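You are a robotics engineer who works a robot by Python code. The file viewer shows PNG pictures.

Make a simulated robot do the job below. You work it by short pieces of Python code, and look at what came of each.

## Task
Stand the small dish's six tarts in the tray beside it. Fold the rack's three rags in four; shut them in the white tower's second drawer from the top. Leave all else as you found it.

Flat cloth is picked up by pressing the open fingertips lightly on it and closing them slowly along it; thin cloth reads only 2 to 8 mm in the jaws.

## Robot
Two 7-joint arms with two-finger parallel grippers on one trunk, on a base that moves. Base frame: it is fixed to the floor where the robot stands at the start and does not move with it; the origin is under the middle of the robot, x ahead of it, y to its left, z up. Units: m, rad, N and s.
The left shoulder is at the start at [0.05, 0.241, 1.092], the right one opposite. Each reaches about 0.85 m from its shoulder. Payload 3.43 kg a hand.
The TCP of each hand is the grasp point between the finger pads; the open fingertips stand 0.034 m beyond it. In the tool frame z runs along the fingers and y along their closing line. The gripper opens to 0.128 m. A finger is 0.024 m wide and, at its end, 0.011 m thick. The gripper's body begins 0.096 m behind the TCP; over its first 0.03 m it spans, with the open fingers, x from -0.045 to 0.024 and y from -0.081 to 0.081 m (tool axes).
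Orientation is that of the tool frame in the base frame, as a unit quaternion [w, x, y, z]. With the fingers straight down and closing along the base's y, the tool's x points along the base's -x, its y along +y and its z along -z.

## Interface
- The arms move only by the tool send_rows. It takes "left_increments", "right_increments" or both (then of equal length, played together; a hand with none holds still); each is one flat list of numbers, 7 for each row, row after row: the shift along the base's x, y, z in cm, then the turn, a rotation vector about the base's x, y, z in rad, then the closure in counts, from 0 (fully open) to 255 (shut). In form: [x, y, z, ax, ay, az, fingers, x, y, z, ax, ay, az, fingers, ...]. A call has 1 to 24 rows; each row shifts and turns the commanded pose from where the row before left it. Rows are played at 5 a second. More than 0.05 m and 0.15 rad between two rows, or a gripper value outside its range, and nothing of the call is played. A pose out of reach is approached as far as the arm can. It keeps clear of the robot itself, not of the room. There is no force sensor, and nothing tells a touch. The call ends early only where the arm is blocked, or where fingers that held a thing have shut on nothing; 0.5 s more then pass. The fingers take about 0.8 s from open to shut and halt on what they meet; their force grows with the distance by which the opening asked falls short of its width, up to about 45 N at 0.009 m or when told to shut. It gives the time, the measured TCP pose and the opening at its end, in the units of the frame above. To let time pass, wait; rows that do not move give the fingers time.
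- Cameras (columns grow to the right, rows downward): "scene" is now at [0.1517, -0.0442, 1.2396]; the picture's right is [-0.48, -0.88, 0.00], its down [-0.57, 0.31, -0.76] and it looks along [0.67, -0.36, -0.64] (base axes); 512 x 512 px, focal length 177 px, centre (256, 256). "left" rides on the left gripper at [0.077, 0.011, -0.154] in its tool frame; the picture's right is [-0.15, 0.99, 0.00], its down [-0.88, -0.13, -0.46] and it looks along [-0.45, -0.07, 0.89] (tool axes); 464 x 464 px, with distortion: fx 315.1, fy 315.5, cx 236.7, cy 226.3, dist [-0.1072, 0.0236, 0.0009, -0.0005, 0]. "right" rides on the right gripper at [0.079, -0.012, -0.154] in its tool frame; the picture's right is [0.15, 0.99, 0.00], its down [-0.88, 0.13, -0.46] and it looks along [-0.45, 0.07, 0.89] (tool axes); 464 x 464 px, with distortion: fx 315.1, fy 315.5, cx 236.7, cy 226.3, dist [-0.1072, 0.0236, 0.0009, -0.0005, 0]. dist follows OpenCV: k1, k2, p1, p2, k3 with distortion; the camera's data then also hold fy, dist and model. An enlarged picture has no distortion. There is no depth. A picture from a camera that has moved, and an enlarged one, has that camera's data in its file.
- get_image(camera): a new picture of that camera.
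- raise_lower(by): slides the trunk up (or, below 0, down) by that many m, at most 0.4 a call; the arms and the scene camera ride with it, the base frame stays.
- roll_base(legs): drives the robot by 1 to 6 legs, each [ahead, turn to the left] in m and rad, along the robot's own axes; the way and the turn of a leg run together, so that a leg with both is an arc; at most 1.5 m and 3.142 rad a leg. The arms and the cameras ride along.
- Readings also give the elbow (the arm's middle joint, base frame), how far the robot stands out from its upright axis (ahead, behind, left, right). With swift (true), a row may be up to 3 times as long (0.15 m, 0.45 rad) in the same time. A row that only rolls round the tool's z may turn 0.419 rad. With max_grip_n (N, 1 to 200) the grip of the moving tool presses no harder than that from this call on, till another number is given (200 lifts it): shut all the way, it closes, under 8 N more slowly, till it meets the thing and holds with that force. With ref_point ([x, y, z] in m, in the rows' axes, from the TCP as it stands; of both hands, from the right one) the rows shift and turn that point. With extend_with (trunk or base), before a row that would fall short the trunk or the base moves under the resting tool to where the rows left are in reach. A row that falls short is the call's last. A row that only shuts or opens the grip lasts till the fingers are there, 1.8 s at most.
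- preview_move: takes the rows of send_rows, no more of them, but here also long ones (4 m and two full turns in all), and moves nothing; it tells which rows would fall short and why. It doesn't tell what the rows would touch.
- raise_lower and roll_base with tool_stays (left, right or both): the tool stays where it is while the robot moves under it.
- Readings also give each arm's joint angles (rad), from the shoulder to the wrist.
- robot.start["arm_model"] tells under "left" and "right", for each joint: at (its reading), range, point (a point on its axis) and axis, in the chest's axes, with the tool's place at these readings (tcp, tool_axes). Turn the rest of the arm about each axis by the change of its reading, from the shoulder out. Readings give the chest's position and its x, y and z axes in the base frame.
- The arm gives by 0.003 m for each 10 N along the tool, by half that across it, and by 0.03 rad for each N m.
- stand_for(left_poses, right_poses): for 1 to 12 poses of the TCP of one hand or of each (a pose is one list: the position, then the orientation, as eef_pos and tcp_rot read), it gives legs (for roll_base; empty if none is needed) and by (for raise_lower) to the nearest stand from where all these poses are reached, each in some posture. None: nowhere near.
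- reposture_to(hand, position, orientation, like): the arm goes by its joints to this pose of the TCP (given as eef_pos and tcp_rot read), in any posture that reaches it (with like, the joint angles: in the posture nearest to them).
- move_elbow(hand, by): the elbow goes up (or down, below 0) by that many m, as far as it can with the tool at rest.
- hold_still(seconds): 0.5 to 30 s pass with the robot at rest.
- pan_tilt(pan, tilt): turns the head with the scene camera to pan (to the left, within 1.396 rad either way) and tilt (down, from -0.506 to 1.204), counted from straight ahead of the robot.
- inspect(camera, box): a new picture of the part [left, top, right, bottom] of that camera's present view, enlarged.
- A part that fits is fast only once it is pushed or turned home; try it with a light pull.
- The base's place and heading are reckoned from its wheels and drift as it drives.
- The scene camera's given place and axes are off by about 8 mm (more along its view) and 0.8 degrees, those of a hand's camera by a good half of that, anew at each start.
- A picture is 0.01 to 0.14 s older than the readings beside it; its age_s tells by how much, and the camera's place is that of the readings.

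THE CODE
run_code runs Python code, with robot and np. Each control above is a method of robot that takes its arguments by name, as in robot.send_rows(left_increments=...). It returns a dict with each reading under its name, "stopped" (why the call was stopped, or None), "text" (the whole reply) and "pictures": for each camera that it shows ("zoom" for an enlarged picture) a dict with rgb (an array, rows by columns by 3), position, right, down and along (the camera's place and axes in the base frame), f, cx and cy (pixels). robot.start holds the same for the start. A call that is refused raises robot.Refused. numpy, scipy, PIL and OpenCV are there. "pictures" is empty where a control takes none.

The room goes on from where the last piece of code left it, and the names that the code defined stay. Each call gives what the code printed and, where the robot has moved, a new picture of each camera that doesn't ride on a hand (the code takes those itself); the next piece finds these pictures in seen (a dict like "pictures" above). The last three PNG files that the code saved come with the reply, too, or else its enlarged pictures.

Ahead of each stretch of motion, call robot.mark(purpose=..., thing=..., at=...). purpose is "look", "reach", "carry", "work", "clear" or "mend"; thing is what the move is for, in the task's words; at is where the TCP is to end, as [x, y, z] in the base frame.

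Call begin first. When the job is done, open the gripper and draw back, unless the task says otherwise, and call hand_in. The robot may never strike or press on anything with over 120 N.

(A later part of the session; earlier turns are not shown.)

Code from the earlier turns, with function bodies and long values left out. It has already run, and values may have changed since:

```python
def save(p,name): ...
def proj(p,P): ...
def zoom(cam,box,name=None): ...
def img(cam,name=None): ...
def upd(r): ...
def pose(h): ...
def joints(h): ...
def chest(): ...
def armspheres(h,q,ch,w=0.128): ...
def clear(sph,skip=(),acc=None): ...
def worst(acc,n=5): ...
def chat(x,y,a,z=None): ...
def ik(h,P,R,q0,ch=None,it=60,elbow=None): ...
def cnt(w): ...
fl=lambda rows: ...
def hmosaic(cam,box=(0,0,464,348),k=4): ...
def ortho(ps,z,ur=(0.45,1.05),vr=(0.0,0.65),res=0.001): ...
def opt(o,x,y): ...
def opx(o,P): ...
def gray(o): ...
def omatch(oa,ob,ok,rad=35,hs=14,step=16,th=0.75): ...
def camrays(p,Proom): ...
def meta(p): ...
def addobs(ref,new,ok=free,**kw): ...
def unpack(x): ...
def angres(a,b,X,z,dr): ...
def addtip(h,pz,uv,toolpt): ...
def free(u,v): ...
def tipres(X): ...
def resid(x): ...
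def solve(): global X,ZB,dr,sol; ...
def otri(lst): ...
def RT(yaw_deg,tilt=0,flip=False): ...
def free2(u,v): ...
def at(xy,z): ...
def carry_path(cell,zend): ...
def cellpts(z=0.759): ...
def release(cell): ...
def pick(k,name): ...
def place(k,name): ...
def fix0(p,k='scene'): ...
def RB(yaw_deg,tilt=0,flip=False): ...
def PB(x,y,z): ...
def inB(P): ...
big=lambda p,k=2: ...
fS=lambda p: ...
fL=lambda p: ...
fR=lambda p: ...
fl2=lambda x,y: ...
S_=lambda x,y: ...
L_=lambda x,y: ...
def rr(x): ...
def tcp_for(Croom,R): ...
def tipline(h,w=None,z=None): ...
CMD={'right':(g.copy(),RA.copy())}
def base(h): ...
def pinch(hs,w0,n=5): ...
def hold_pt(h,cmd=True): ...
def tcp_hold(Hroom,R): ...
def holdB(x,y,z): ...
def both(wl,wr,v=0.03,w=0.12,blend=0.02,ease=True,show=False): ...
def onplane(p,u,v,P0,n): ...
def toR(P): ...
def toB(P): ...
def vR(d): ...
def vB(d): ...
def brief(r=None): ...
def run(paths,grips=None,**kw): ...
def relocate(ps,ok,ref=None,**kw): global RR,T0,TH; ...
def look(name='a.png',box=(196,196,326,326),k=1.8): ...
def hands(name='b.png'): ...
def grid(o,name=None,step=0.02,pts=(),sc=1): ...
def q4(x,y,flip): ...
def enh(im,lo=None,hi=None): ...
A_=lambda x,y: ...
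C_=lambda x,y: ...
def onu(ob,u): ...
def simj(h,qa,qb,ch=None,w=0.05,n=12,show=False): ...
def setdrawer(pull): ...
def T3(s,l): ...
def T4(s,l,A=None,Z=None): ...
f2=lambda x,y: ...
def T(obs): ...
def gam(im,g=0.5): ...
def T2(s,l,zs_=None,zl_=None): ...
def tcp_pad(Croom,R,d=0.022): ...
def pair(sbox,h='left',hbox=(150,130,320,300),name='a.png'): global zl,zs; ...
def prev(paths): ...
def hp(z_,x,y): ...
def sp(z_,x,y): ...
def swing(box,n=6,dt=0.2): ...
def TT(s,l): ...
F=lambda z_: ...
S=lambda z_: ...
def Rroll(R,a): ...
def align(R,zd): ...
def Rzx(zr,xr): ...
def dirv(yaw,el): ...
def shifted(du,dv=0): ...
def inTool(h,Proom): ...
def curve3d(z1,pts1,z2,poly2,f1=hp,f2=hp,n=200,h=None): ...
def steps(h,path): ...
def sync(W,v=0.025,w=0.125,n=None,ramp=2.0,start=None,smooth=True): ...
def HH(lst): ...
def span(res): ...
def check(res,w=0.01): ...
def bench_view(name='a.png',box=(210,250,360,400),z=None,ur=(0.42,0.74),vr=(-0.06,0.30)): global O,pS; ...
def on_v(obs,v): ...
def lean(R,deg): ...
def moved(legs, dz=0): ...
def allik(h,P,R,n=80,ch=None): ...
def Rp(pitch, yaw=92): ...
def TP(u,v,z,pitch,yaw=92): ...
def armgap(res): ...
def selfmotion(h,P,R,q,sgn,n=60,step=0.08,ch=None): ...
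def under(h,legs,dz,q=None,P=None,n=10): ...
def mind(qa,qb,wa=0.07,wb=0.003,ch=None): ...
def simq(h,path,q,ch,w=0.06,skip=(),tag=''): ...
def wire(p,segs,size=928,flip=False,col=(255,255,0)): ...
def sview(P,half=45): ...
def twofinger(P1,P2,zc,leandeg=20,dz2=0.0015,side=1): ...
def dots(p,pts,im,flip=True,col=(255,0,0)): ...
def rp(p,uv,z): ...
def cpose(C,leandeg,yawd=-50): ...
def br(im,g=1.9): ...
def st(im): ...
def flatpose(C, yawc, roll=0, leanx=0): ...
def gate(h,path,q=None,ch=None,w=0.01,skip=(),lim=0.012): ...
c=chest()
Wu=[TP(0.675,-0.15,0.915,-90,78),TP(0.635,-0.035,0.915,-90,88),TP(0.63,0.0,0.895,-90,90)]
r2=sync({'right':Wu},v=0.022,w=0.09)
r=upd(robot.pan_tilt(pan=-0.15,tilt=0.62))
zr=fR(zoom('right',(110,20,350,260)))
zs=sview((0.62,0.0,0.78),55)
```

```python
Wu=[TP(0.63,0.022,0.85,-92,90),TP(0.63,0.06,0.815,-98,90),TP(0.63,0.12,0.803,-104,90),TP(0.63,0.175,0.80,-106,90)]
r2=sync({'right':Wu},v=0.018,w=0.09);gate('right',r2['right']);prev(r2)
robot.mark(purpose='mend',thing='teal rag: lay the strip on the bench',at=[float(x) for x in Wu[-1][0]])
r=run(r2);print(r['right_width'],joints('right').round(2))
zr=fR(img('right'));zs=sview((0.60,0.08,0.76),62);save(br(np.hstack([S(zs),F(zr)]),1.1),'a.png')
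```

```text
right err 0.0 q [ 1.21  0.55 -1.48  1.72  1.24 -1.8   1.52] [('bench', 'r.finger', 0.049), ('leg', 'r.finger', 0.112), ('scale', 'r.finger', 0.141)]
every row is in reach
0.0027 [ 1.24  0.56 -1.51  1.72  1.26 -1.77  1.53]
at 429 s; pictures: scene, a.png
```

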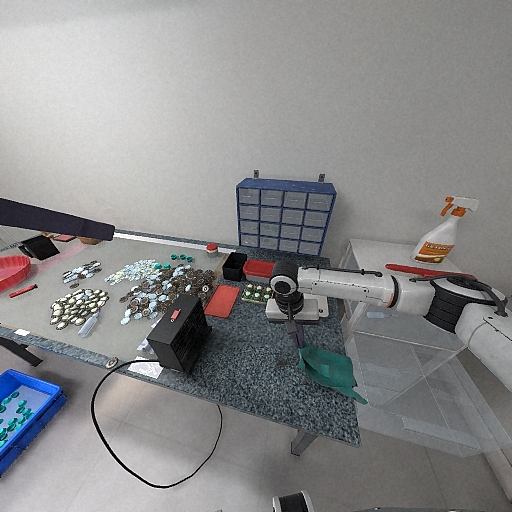

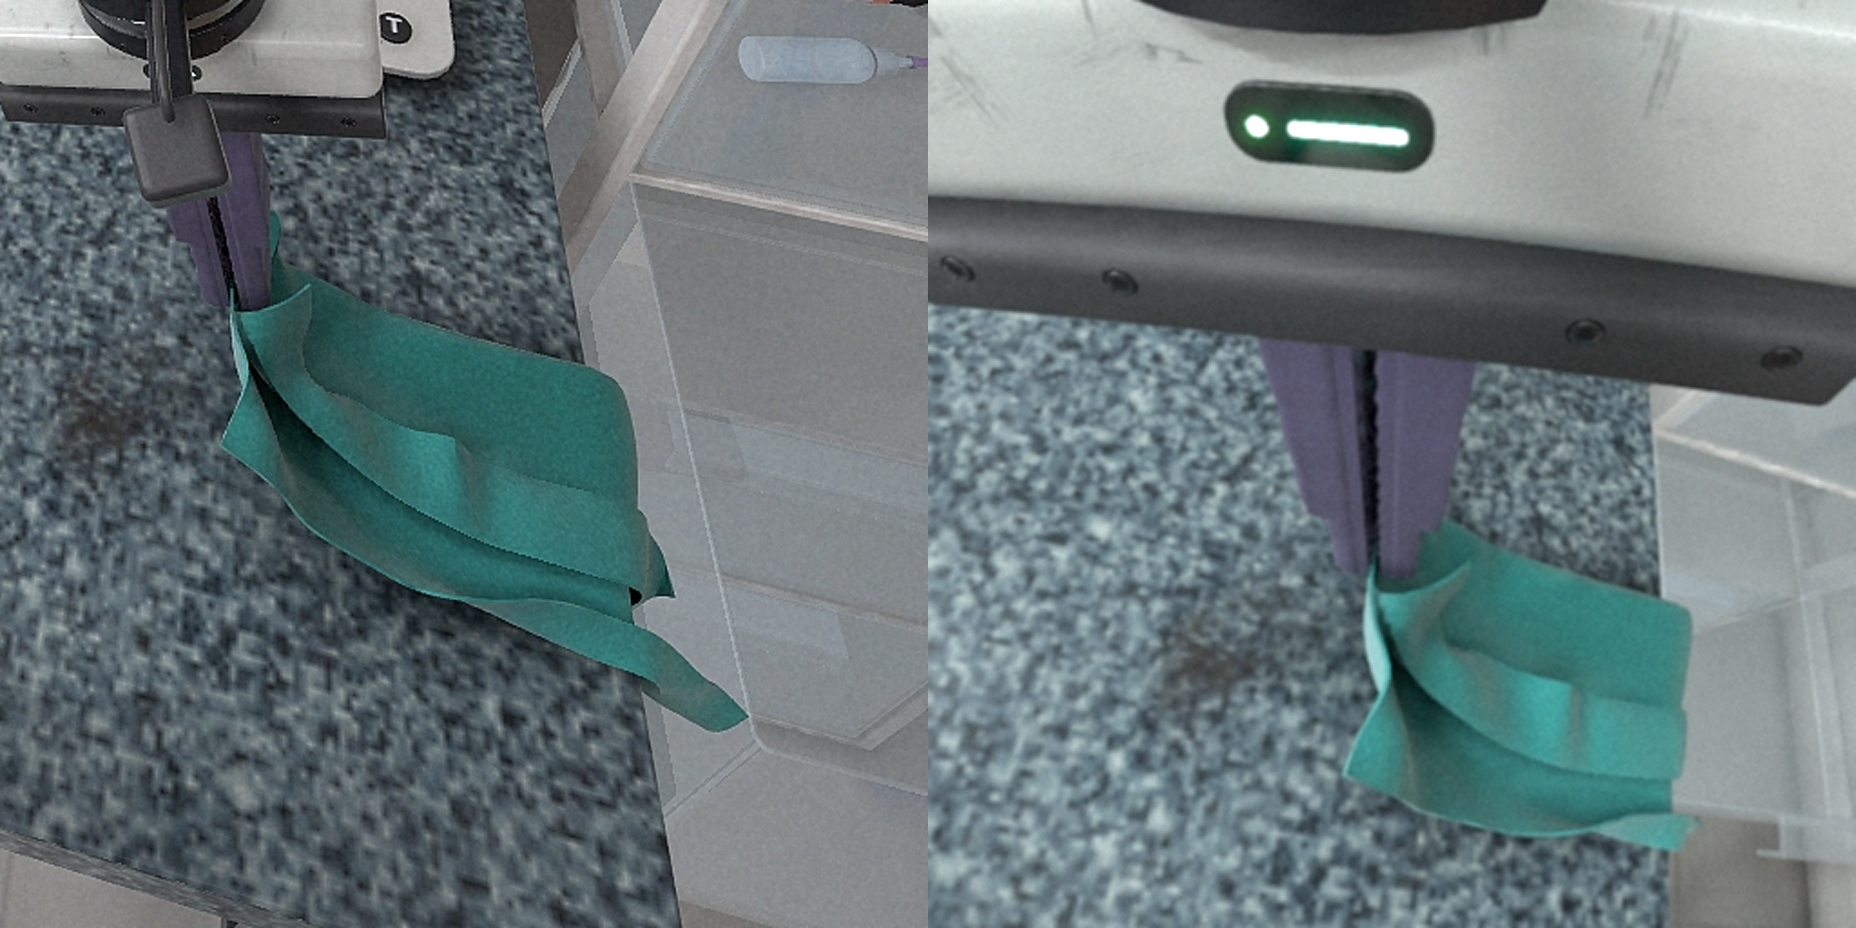

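```python
Wu=[TP(0.63,0.205,0.792,-110,90),TP(0.63,0.226,0.782,-114,90)]
r2=sync({'right':Wu},v=0.012,w=0.09);gate('right',r2['right']);prev(r2)
r=run(r2);print(r['right_width'],joints('right').round(2))
zr=fR(img('right'));zs=sview((0.60,0.11,0.76),62);save(br(np.hstack([S(zs),F(zr)]),1.1),'a.png')
```

```text
right err 0.0 q [ 1.24  0.27 -1.58  1.4   1.25 -1.85  1.52] [('bench', 'r.finger', 0.029), ('heater', 'r.body', 0.12), ('bench', 'r.body', 0.121)]
every row is in reach
right off by mm [-0.9  0.9  0.7]
0.0027 [ 1.29  0.26 -1.64  1.4   1.3  -1.81  1.53]
at 432 s; pictures: scene, a.png
```

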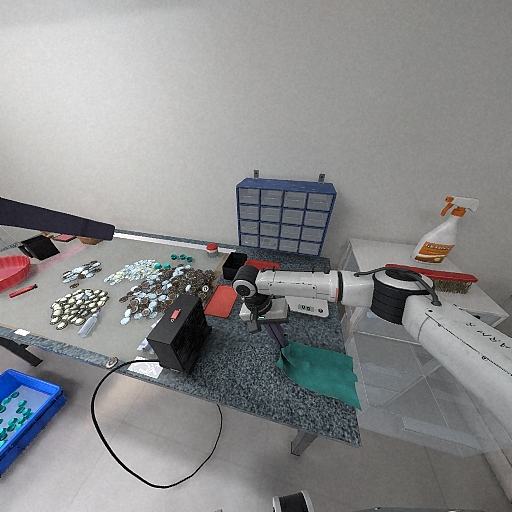

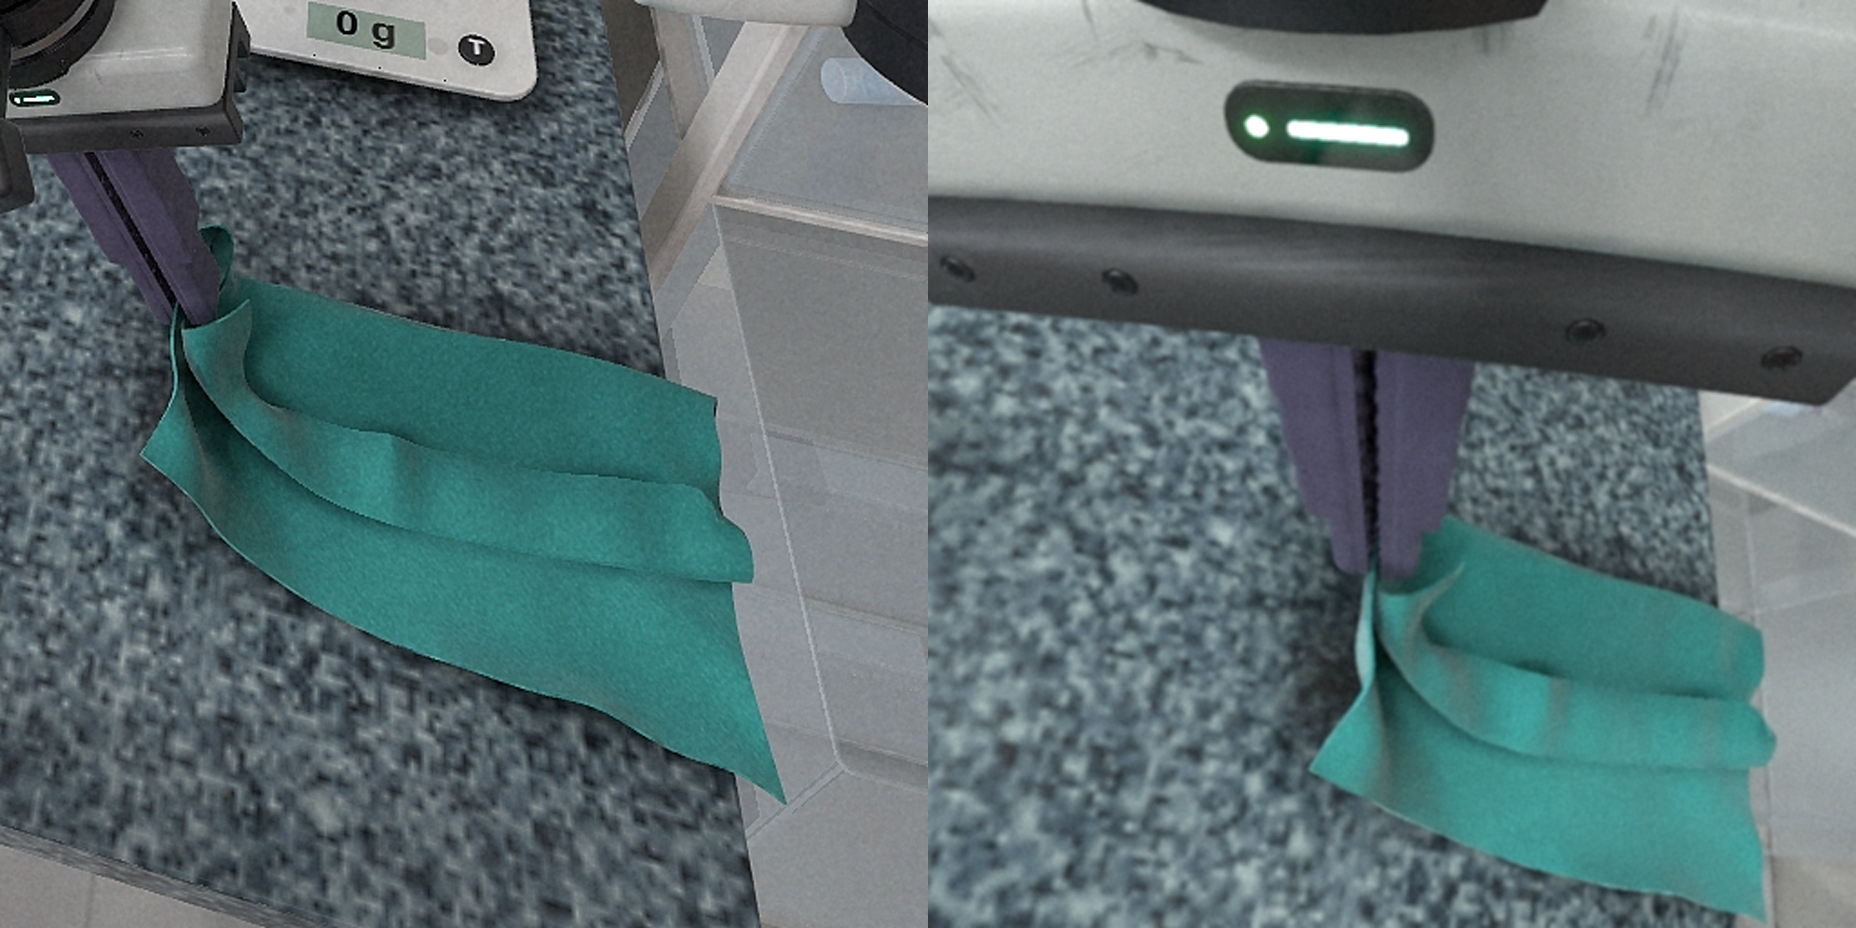

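```python
r=run(sync({'right':[TP(0.63,0.234,0.765,-118,90)]},v=0.012))
run({'right':[base('right')]},{'right':[cnt(0.03)]})
zr=fR(zoom('right',(90,0,330,240)));zs=sview((0.60,0.12,0.76),55);save(br(np.hstack([S(zs),F(zr)]),1.1),'a.png')
```

```text
at 434 s; pictures: scene, a.png
```

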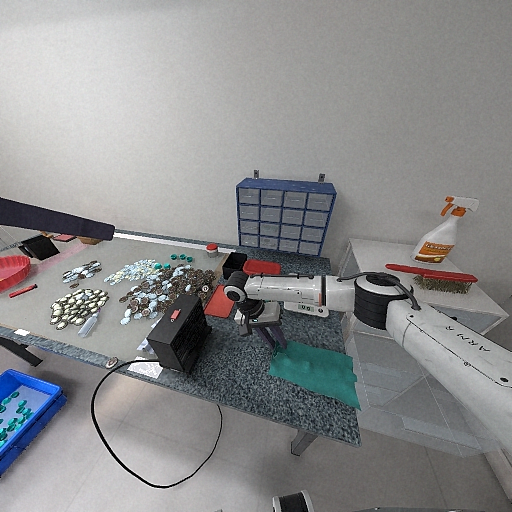

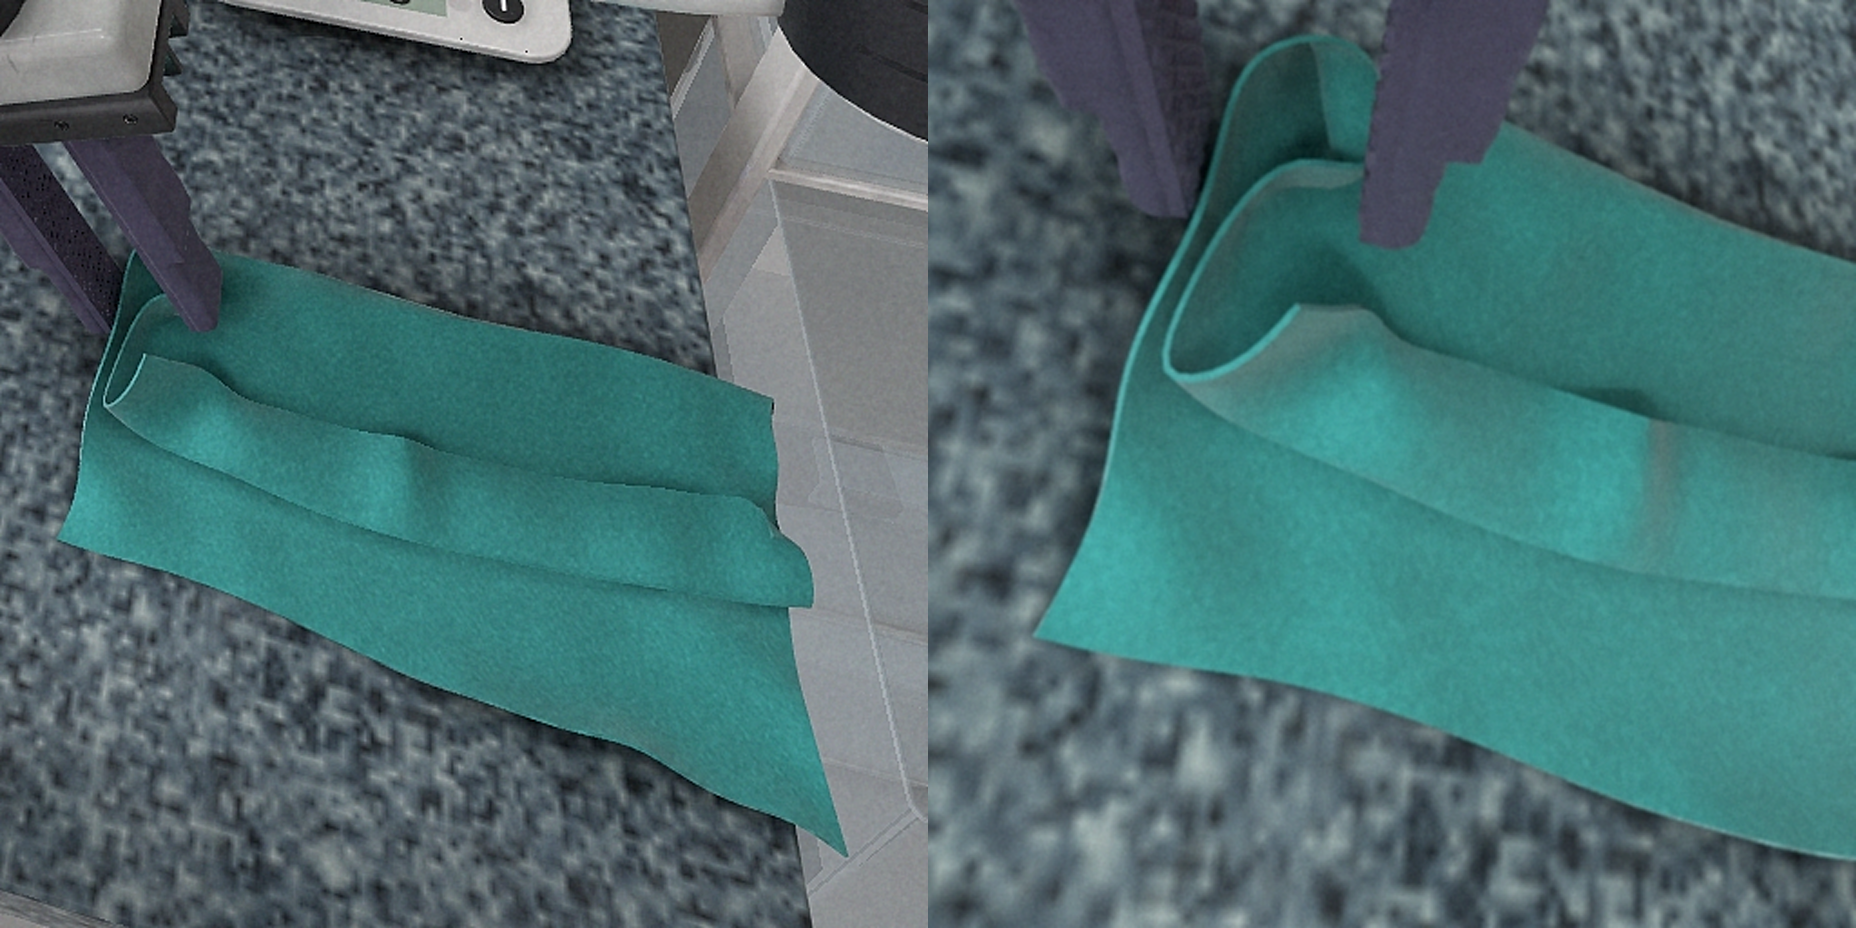

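```python
zs0=zs
O2=ortho([zs],0.757,ur=(0.48,0.70),vr=(-0.02,0.28),res=0.0003);g1=grid(O2)
Wu=[TP(0.622,0.222,0.764,-106,90),TP(0.605,0.208,0.7595,-96,90),TP(0.57,0.20,0.760,-93,90),TP(0.535,0.195,0.766,-93,90),TP(0.525,0.195,0.79,-93,90)]
r2=sync({'right':Wu},v=0.013,w=0.11);gate('right',r2['right'],w=0.03,skip=[('bench','finger')]);prev(r2)
robot.mark(purpose='mend',thing='teal rag: roll out the turned hem',at=[float(x) for x in Wu[-1][0]])
r=run(r2)
zr=fR(img('right'));zs=sview((0.60,0.12,0.76),55);save(br(np.hstack([S(zs),F(zr)]),1.1),'a.png');save(g1,'b.png')
```

```text
right err 0.0 q [ 1.18  0.67 -1.57  2.14  1.2  -1.59  1.84] [('leg', 'r.finger', 0.087), ('bench', 'r.body', 0.099), ('heater', 'r.body', 0.109)]
every row is in reach
at 437 s; pictures: scene, a.png, b.png
```

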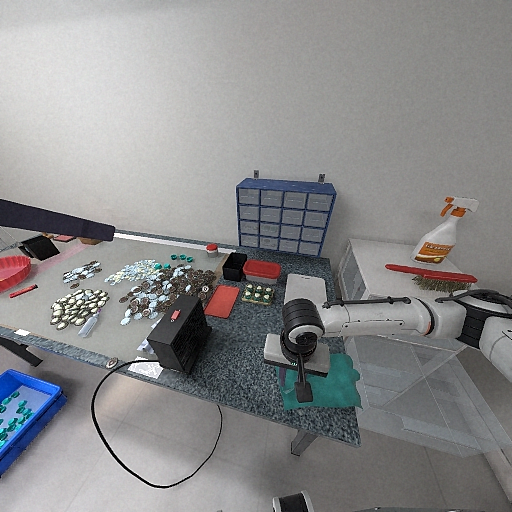

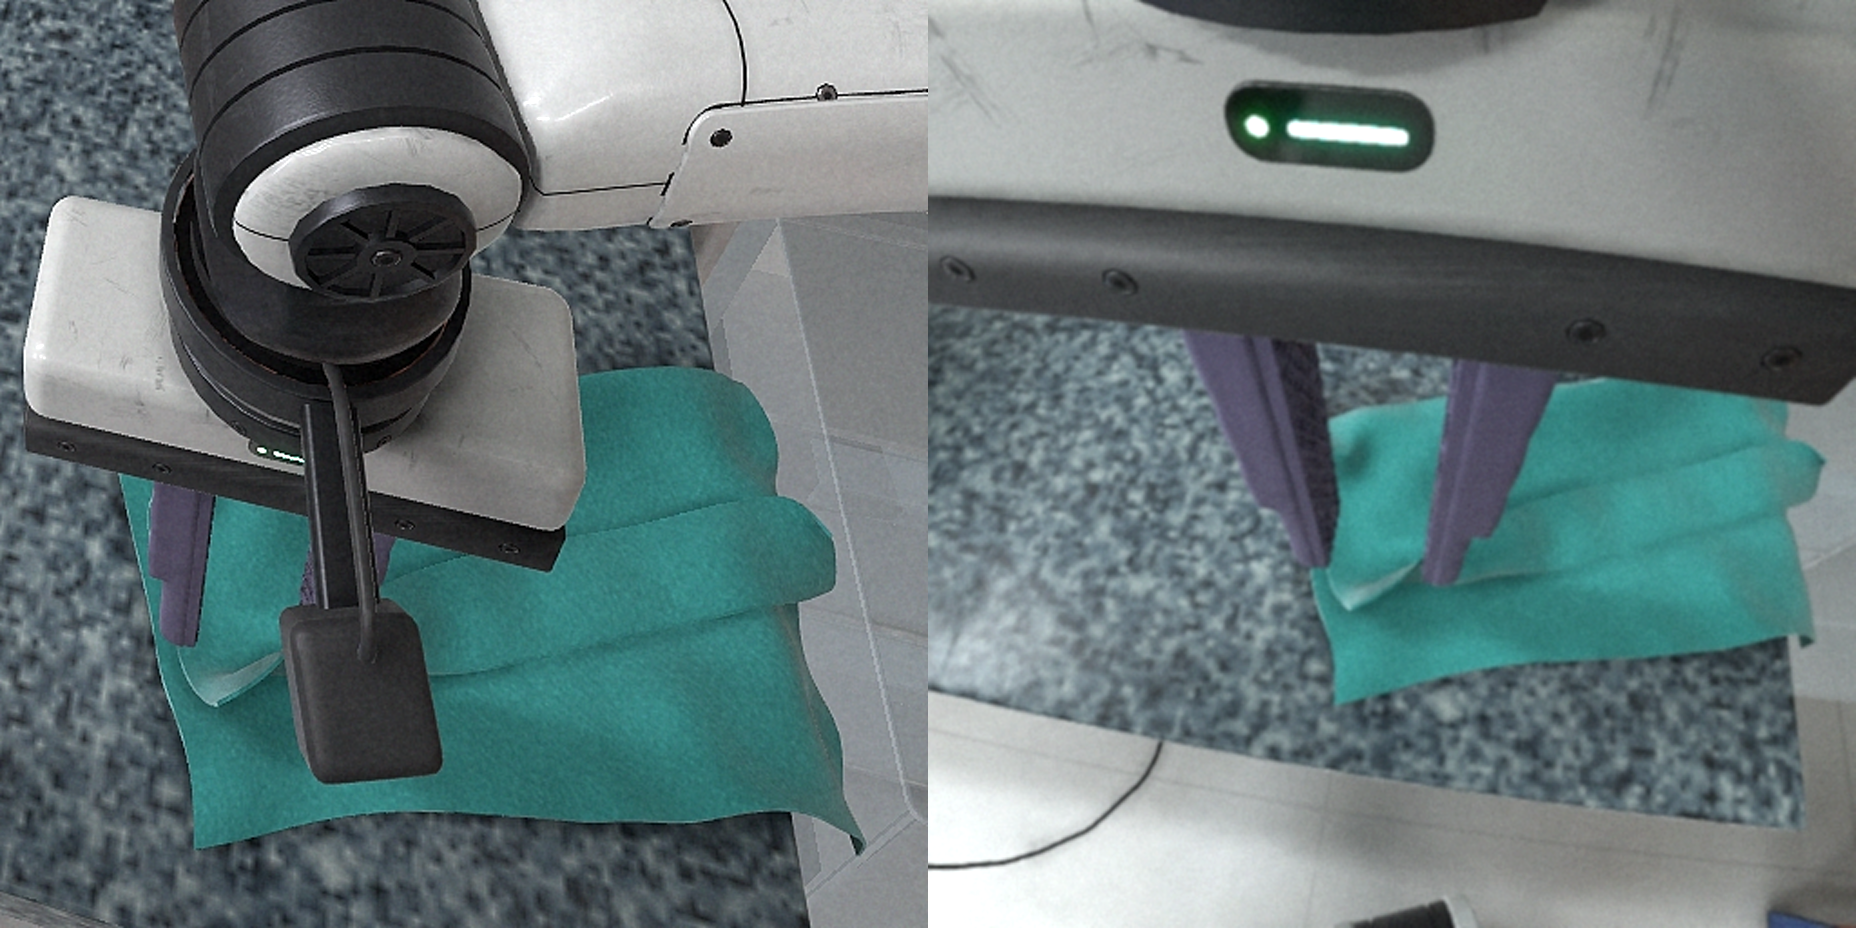

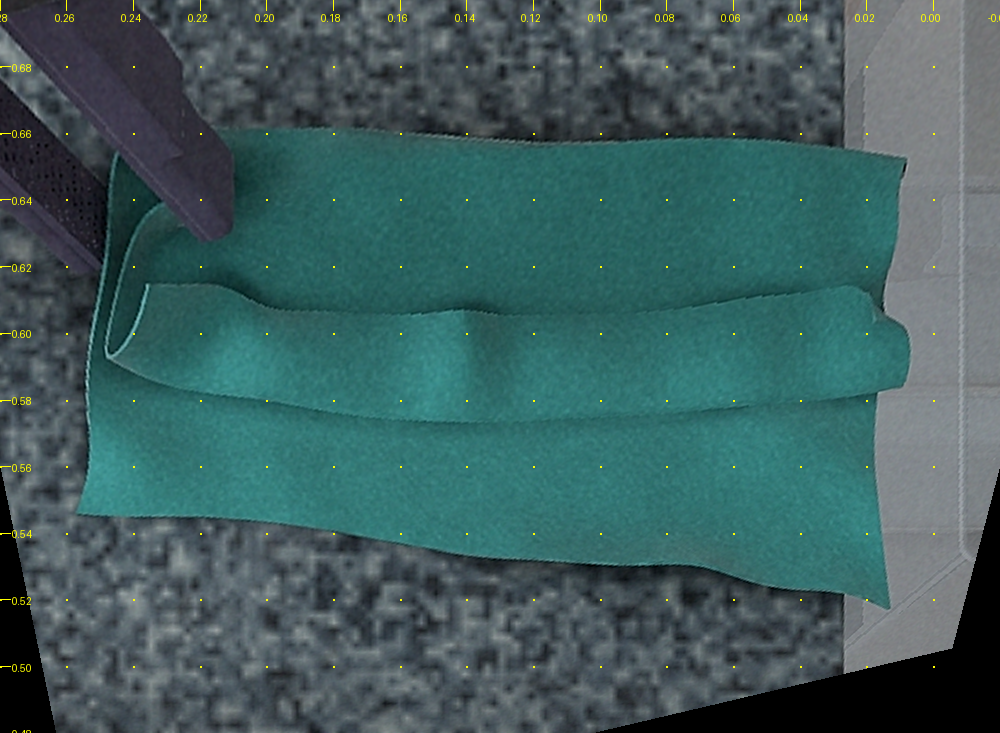

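```python
O1=ortho([zr],0.757,ur=(0.44,0.70),vr=(-0.04,0.24),res=0.0003);O2=ortho([zs],0.757,ur=(0.44,0.70),vr=(-0.04,0.24),res=0.0003)
save(np.hstack([grid(O2),grid(O1)]),'a.png')
z3=sview((0.60,0.03,0.755),22);x,y=proj(zr,toB([0.56,0.10,0.756]))[0];z2=fR(zoom('right',(0,110,200,310)))
save(np.hstack([st(S(z3)),st(F(z2))]),'b.png')
```

```text
at 437 s; pictures: a.png, b.png
```

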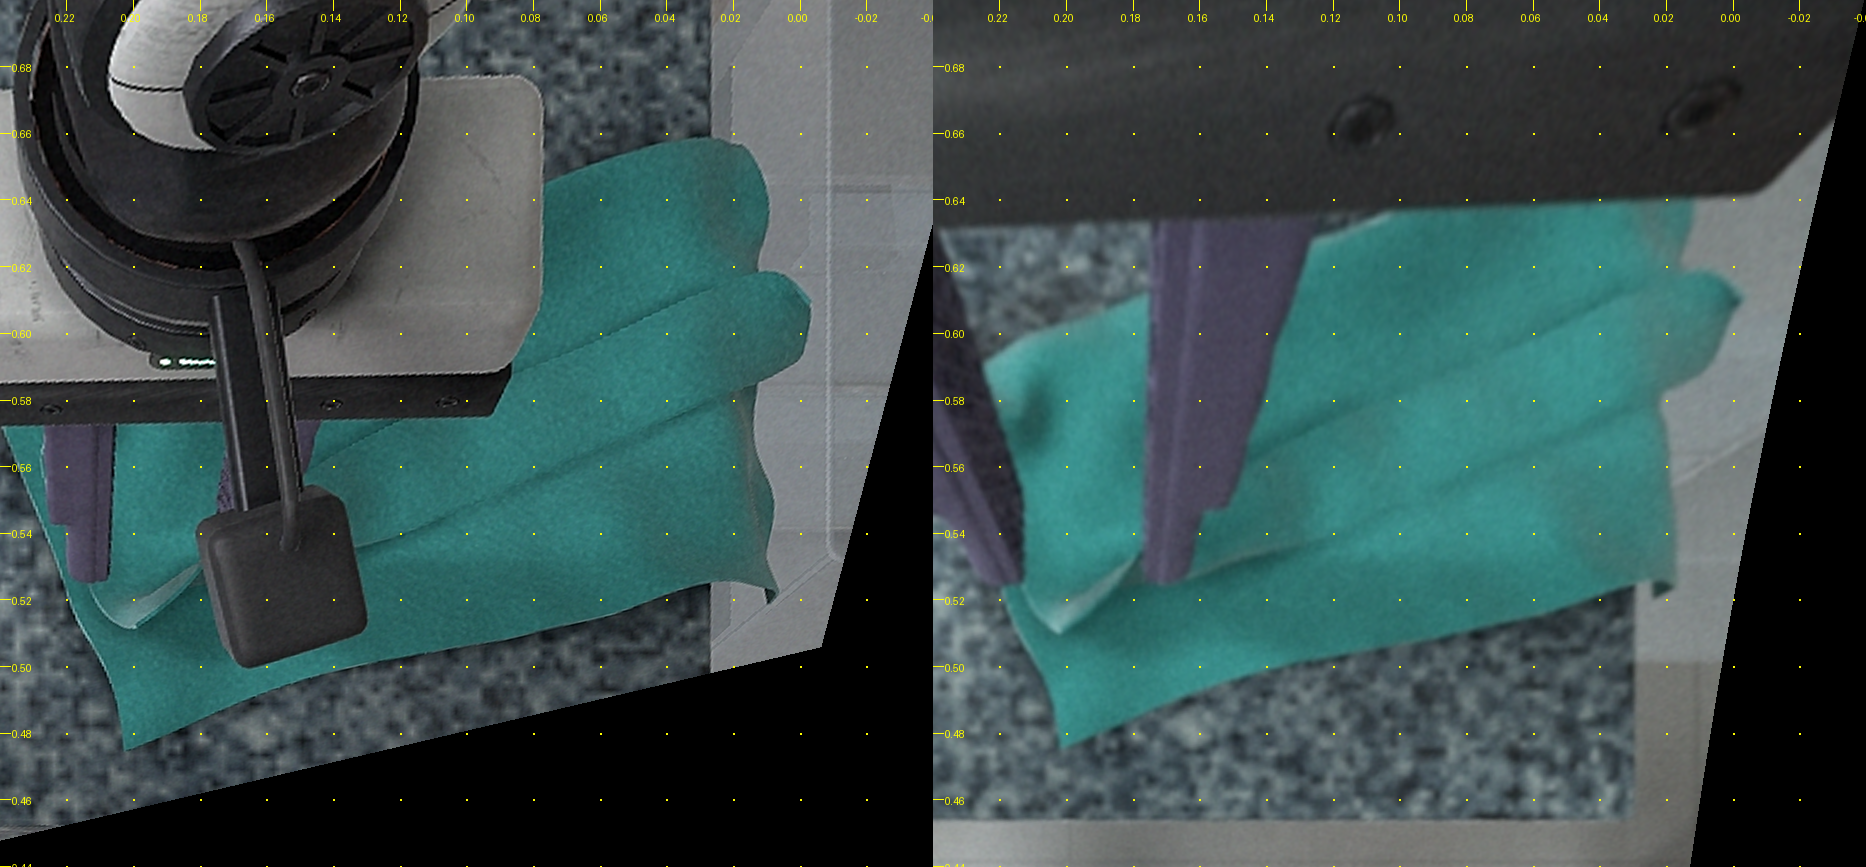

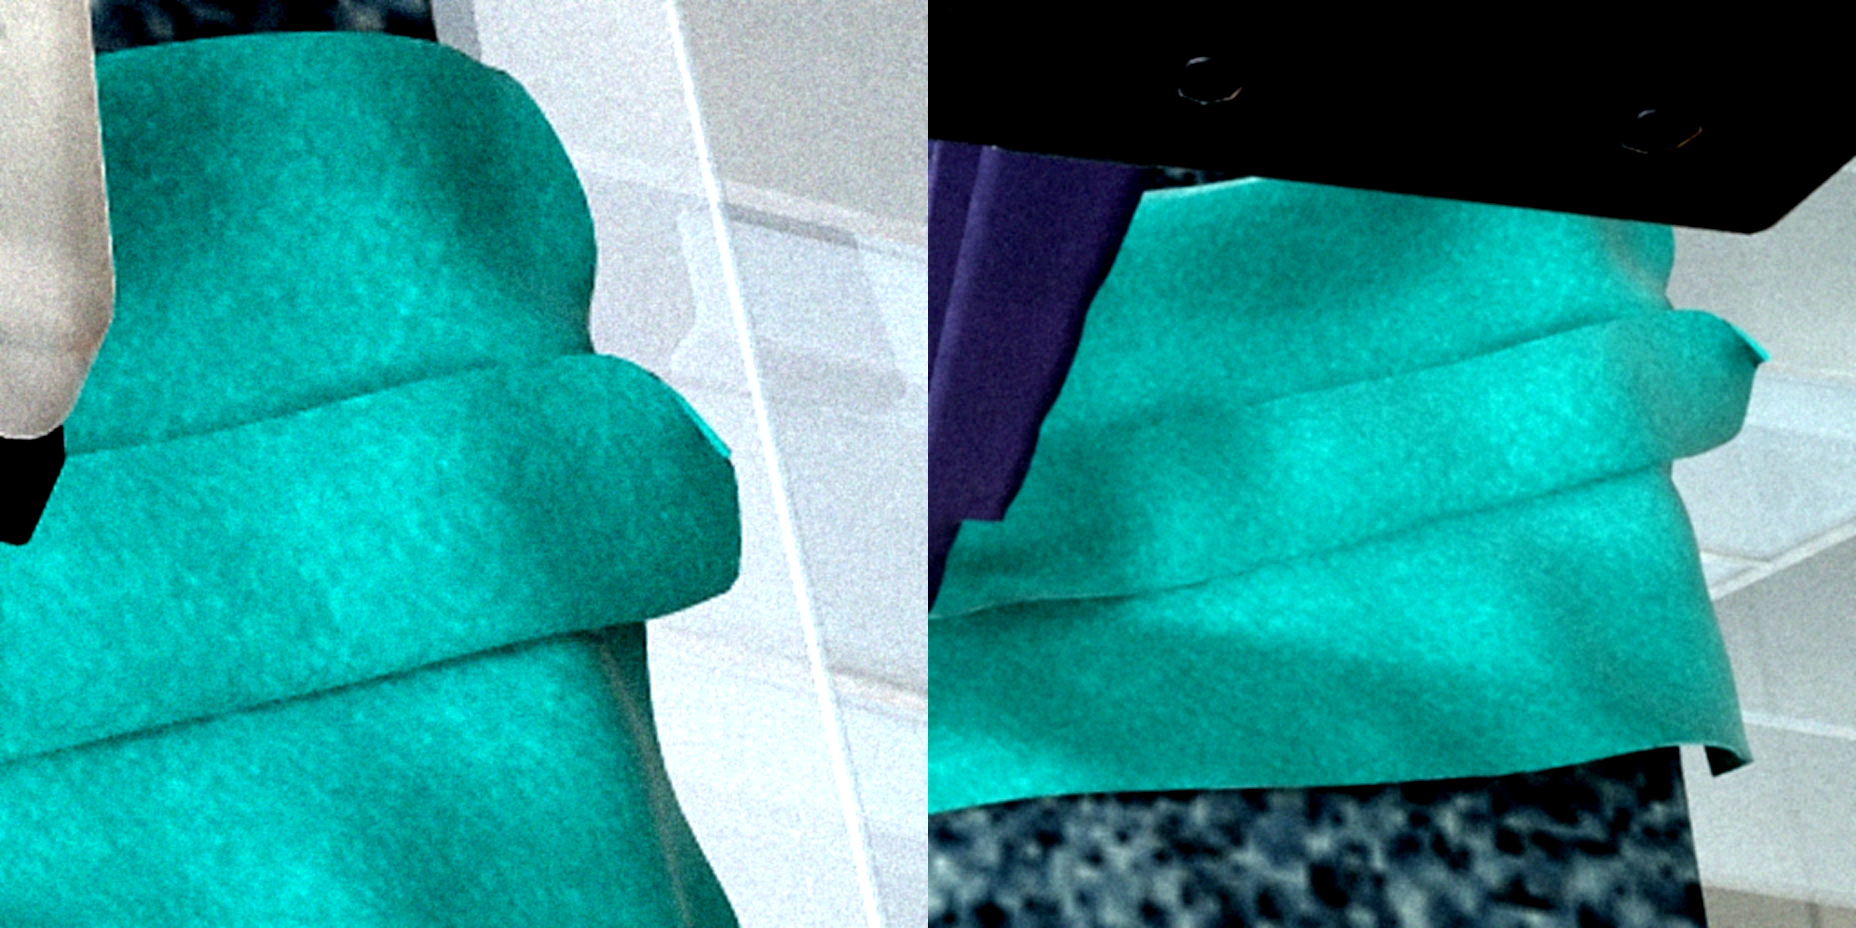

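```python
z3=sview((0.525,0.19,0.765),16);x,y=proj(zr,toB([0.525,0.19,0.765]))[0];z2=fR(zoom('right',(int(x-45),int(y-45),int(x+45),int(y+45))))
save(np.hstack([S(z3),F(z2)]),'a.png')
print(T([sp(zs,218,706),hp(zr,1348-928,609)]),T([sp(zs,196,849),hp(zr,1336-928,704)]))
```

```text
(array([0.503, 0.201, 0.783]), array([0.0002, 0.0002])) (array([0.477, 0.201, 0.749]), array([0.0005, 0.0005]))
at 437 s; pictures: a.png
```

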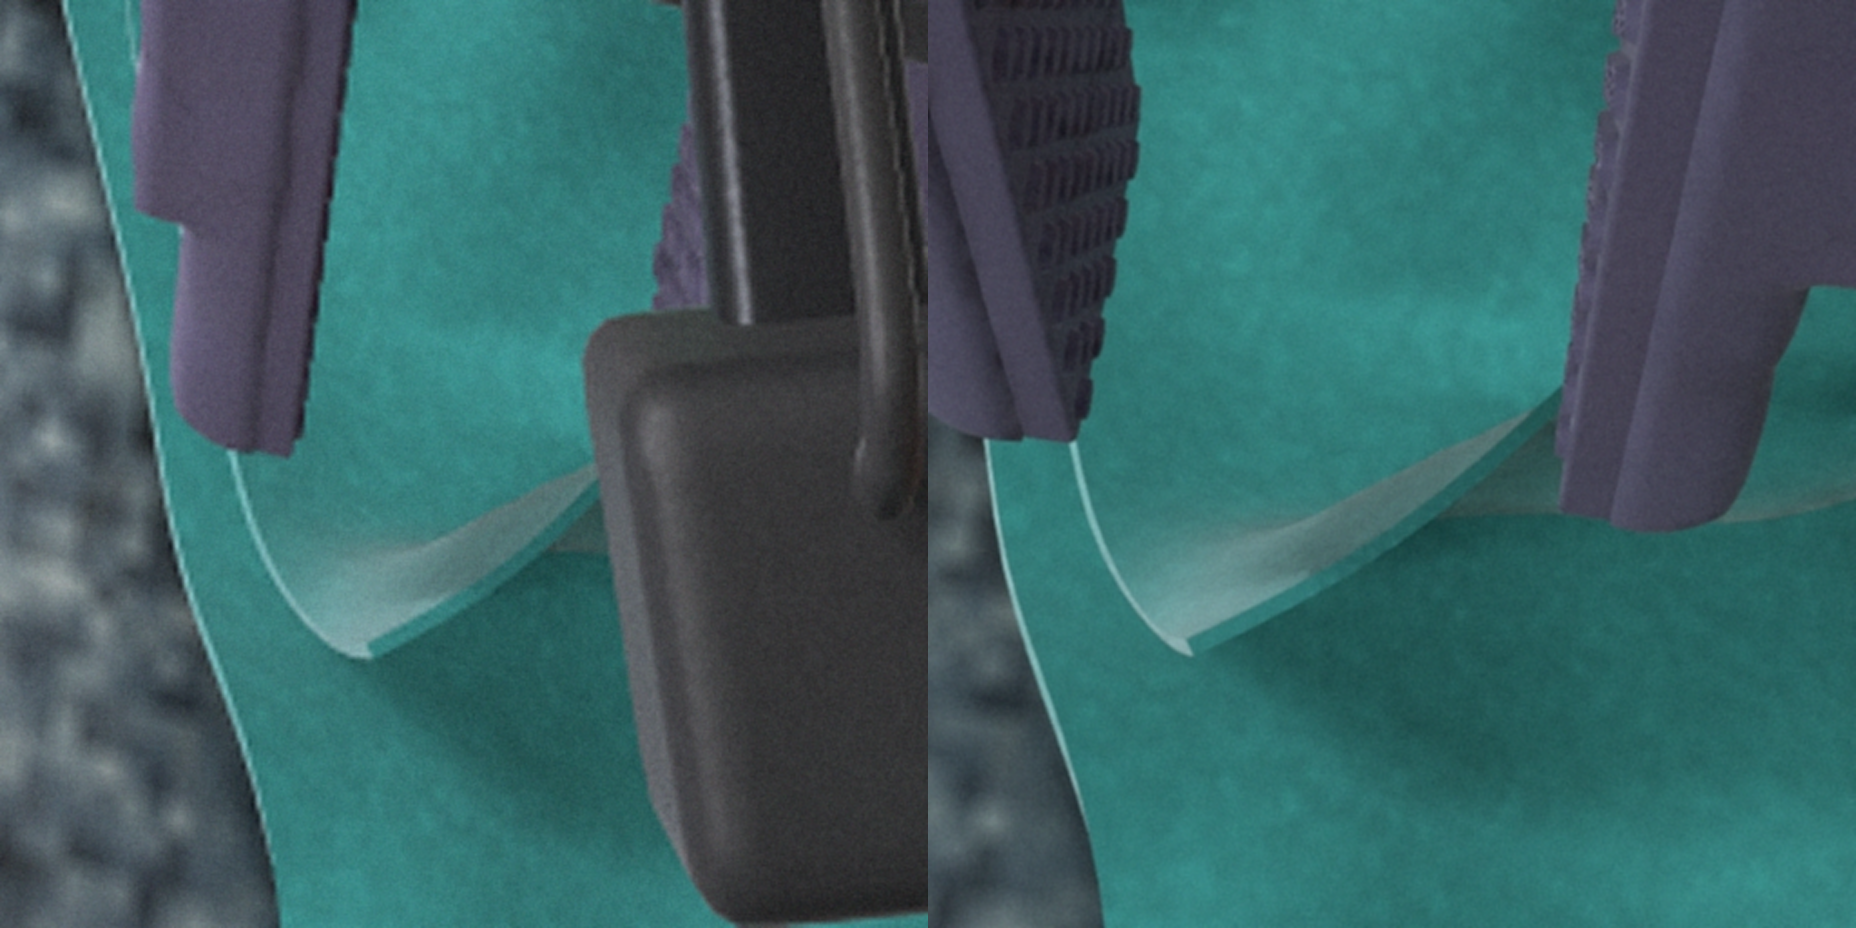

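```python
Wu=[flatpose((0.522,0.193,0.797),68),flatpose((0.517,0.190,0.792),45),flatpose((0.515,0.188,0.764),42)]
r2=sync({'right':Wu},v=0.014,w=0.14);gate('right',r2['right'],w=0.038,skip=[('bench','finger')]);prev(r2)
robot.mark(purpose='mend',thing='teal rag: peel the hem back by its corner',at=[float(x) for x in Wu[-1][0]])
r=run(r2,{'right':cnt(0.038)})
za=fR(zoom('right',(130,90,330,290)))
zs=sview((0.53,0.17,0.765),35);save(np.hstack([S(zs),F(za)]),'a.png')
```

```text
right err 0.0 q [ 1.01  0.73 -1.5   2.18  1.06 -1.56  2.64] [('leg', 'r.finger', 0.078), ('bench', 'r.body', 0.148), ('bench', 'r.wrist', 0.157)]
every row is in reach
at 439 s; pictures: scene, a.png
```

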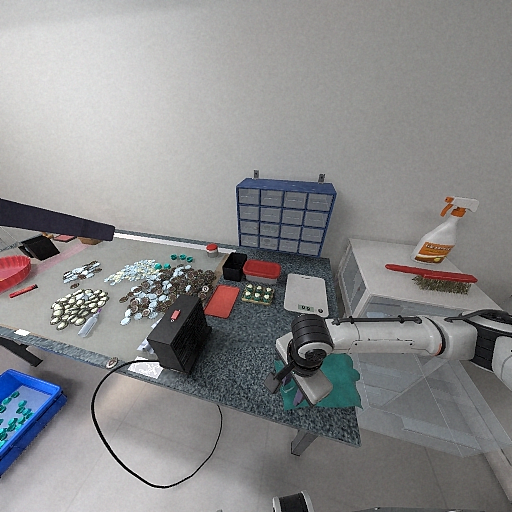

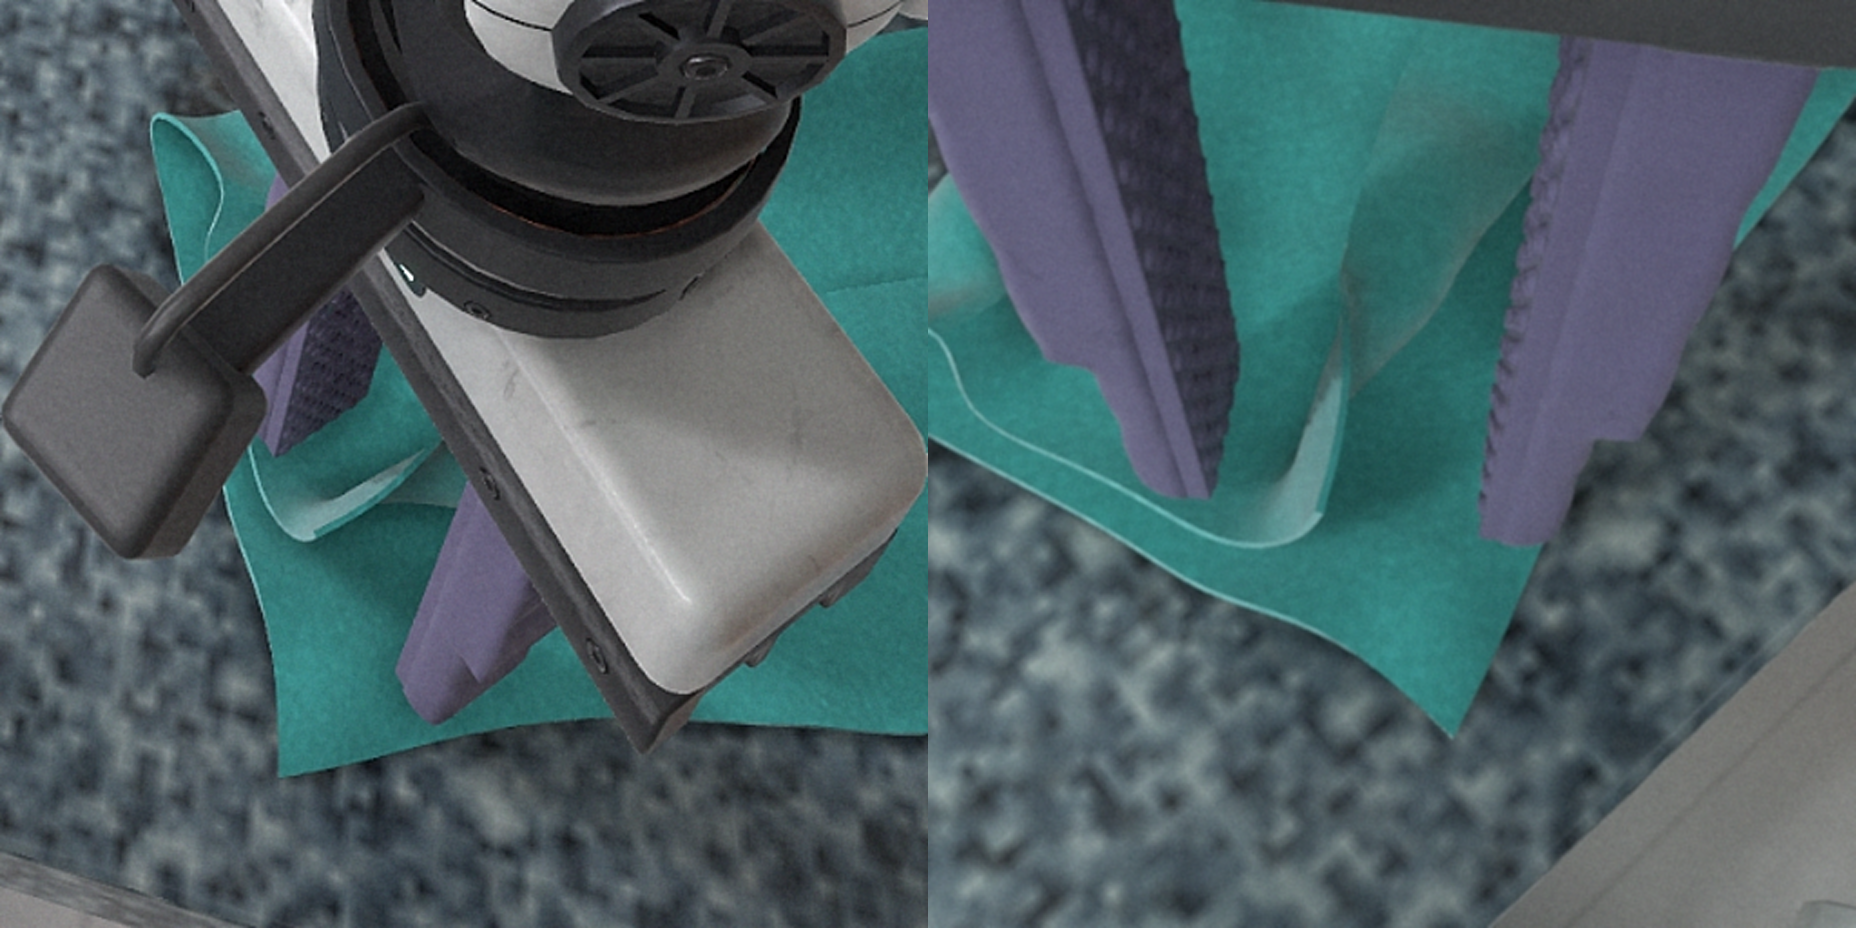

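```python
r=run({'right':[base('right')]*2},{'right':[cnt(0.016),255]},max_grip_n=15);print(r['right_width'])
Wu=[flatpose((0.503,0.198,0.776),37,8),flatpose((0.494,0.228,0.787),30,14)]
r2=sync({'right':Wu},v=0.011,w=0.08);gate('right',r2['right'],w=0.003,skip=[('bench','finger')]);prev(r2)
r=run(r2);print(r['right_width'],joints('right').round(2))
za=fR(img('right'))
zs=sview((0.55,0.12,0.765),60);save(np.hstack([S(zs),F(za)]),'a.png')
```

```text
0.002
right err 0.0 q [ 0.81  0.59 -1.39  2.35  0.68 -1.77  2.98] [('leg', 'r.finger', 0.089), ('bench', 'r.body', 0.147), ('bench', 'r.wrist', 0.158)]
every row is in reach
0.002 [ 0.84  0.6  -1.42  2.36  0.7  -1.75  3.01]
at 444 s; pictures: scene, a.png
```

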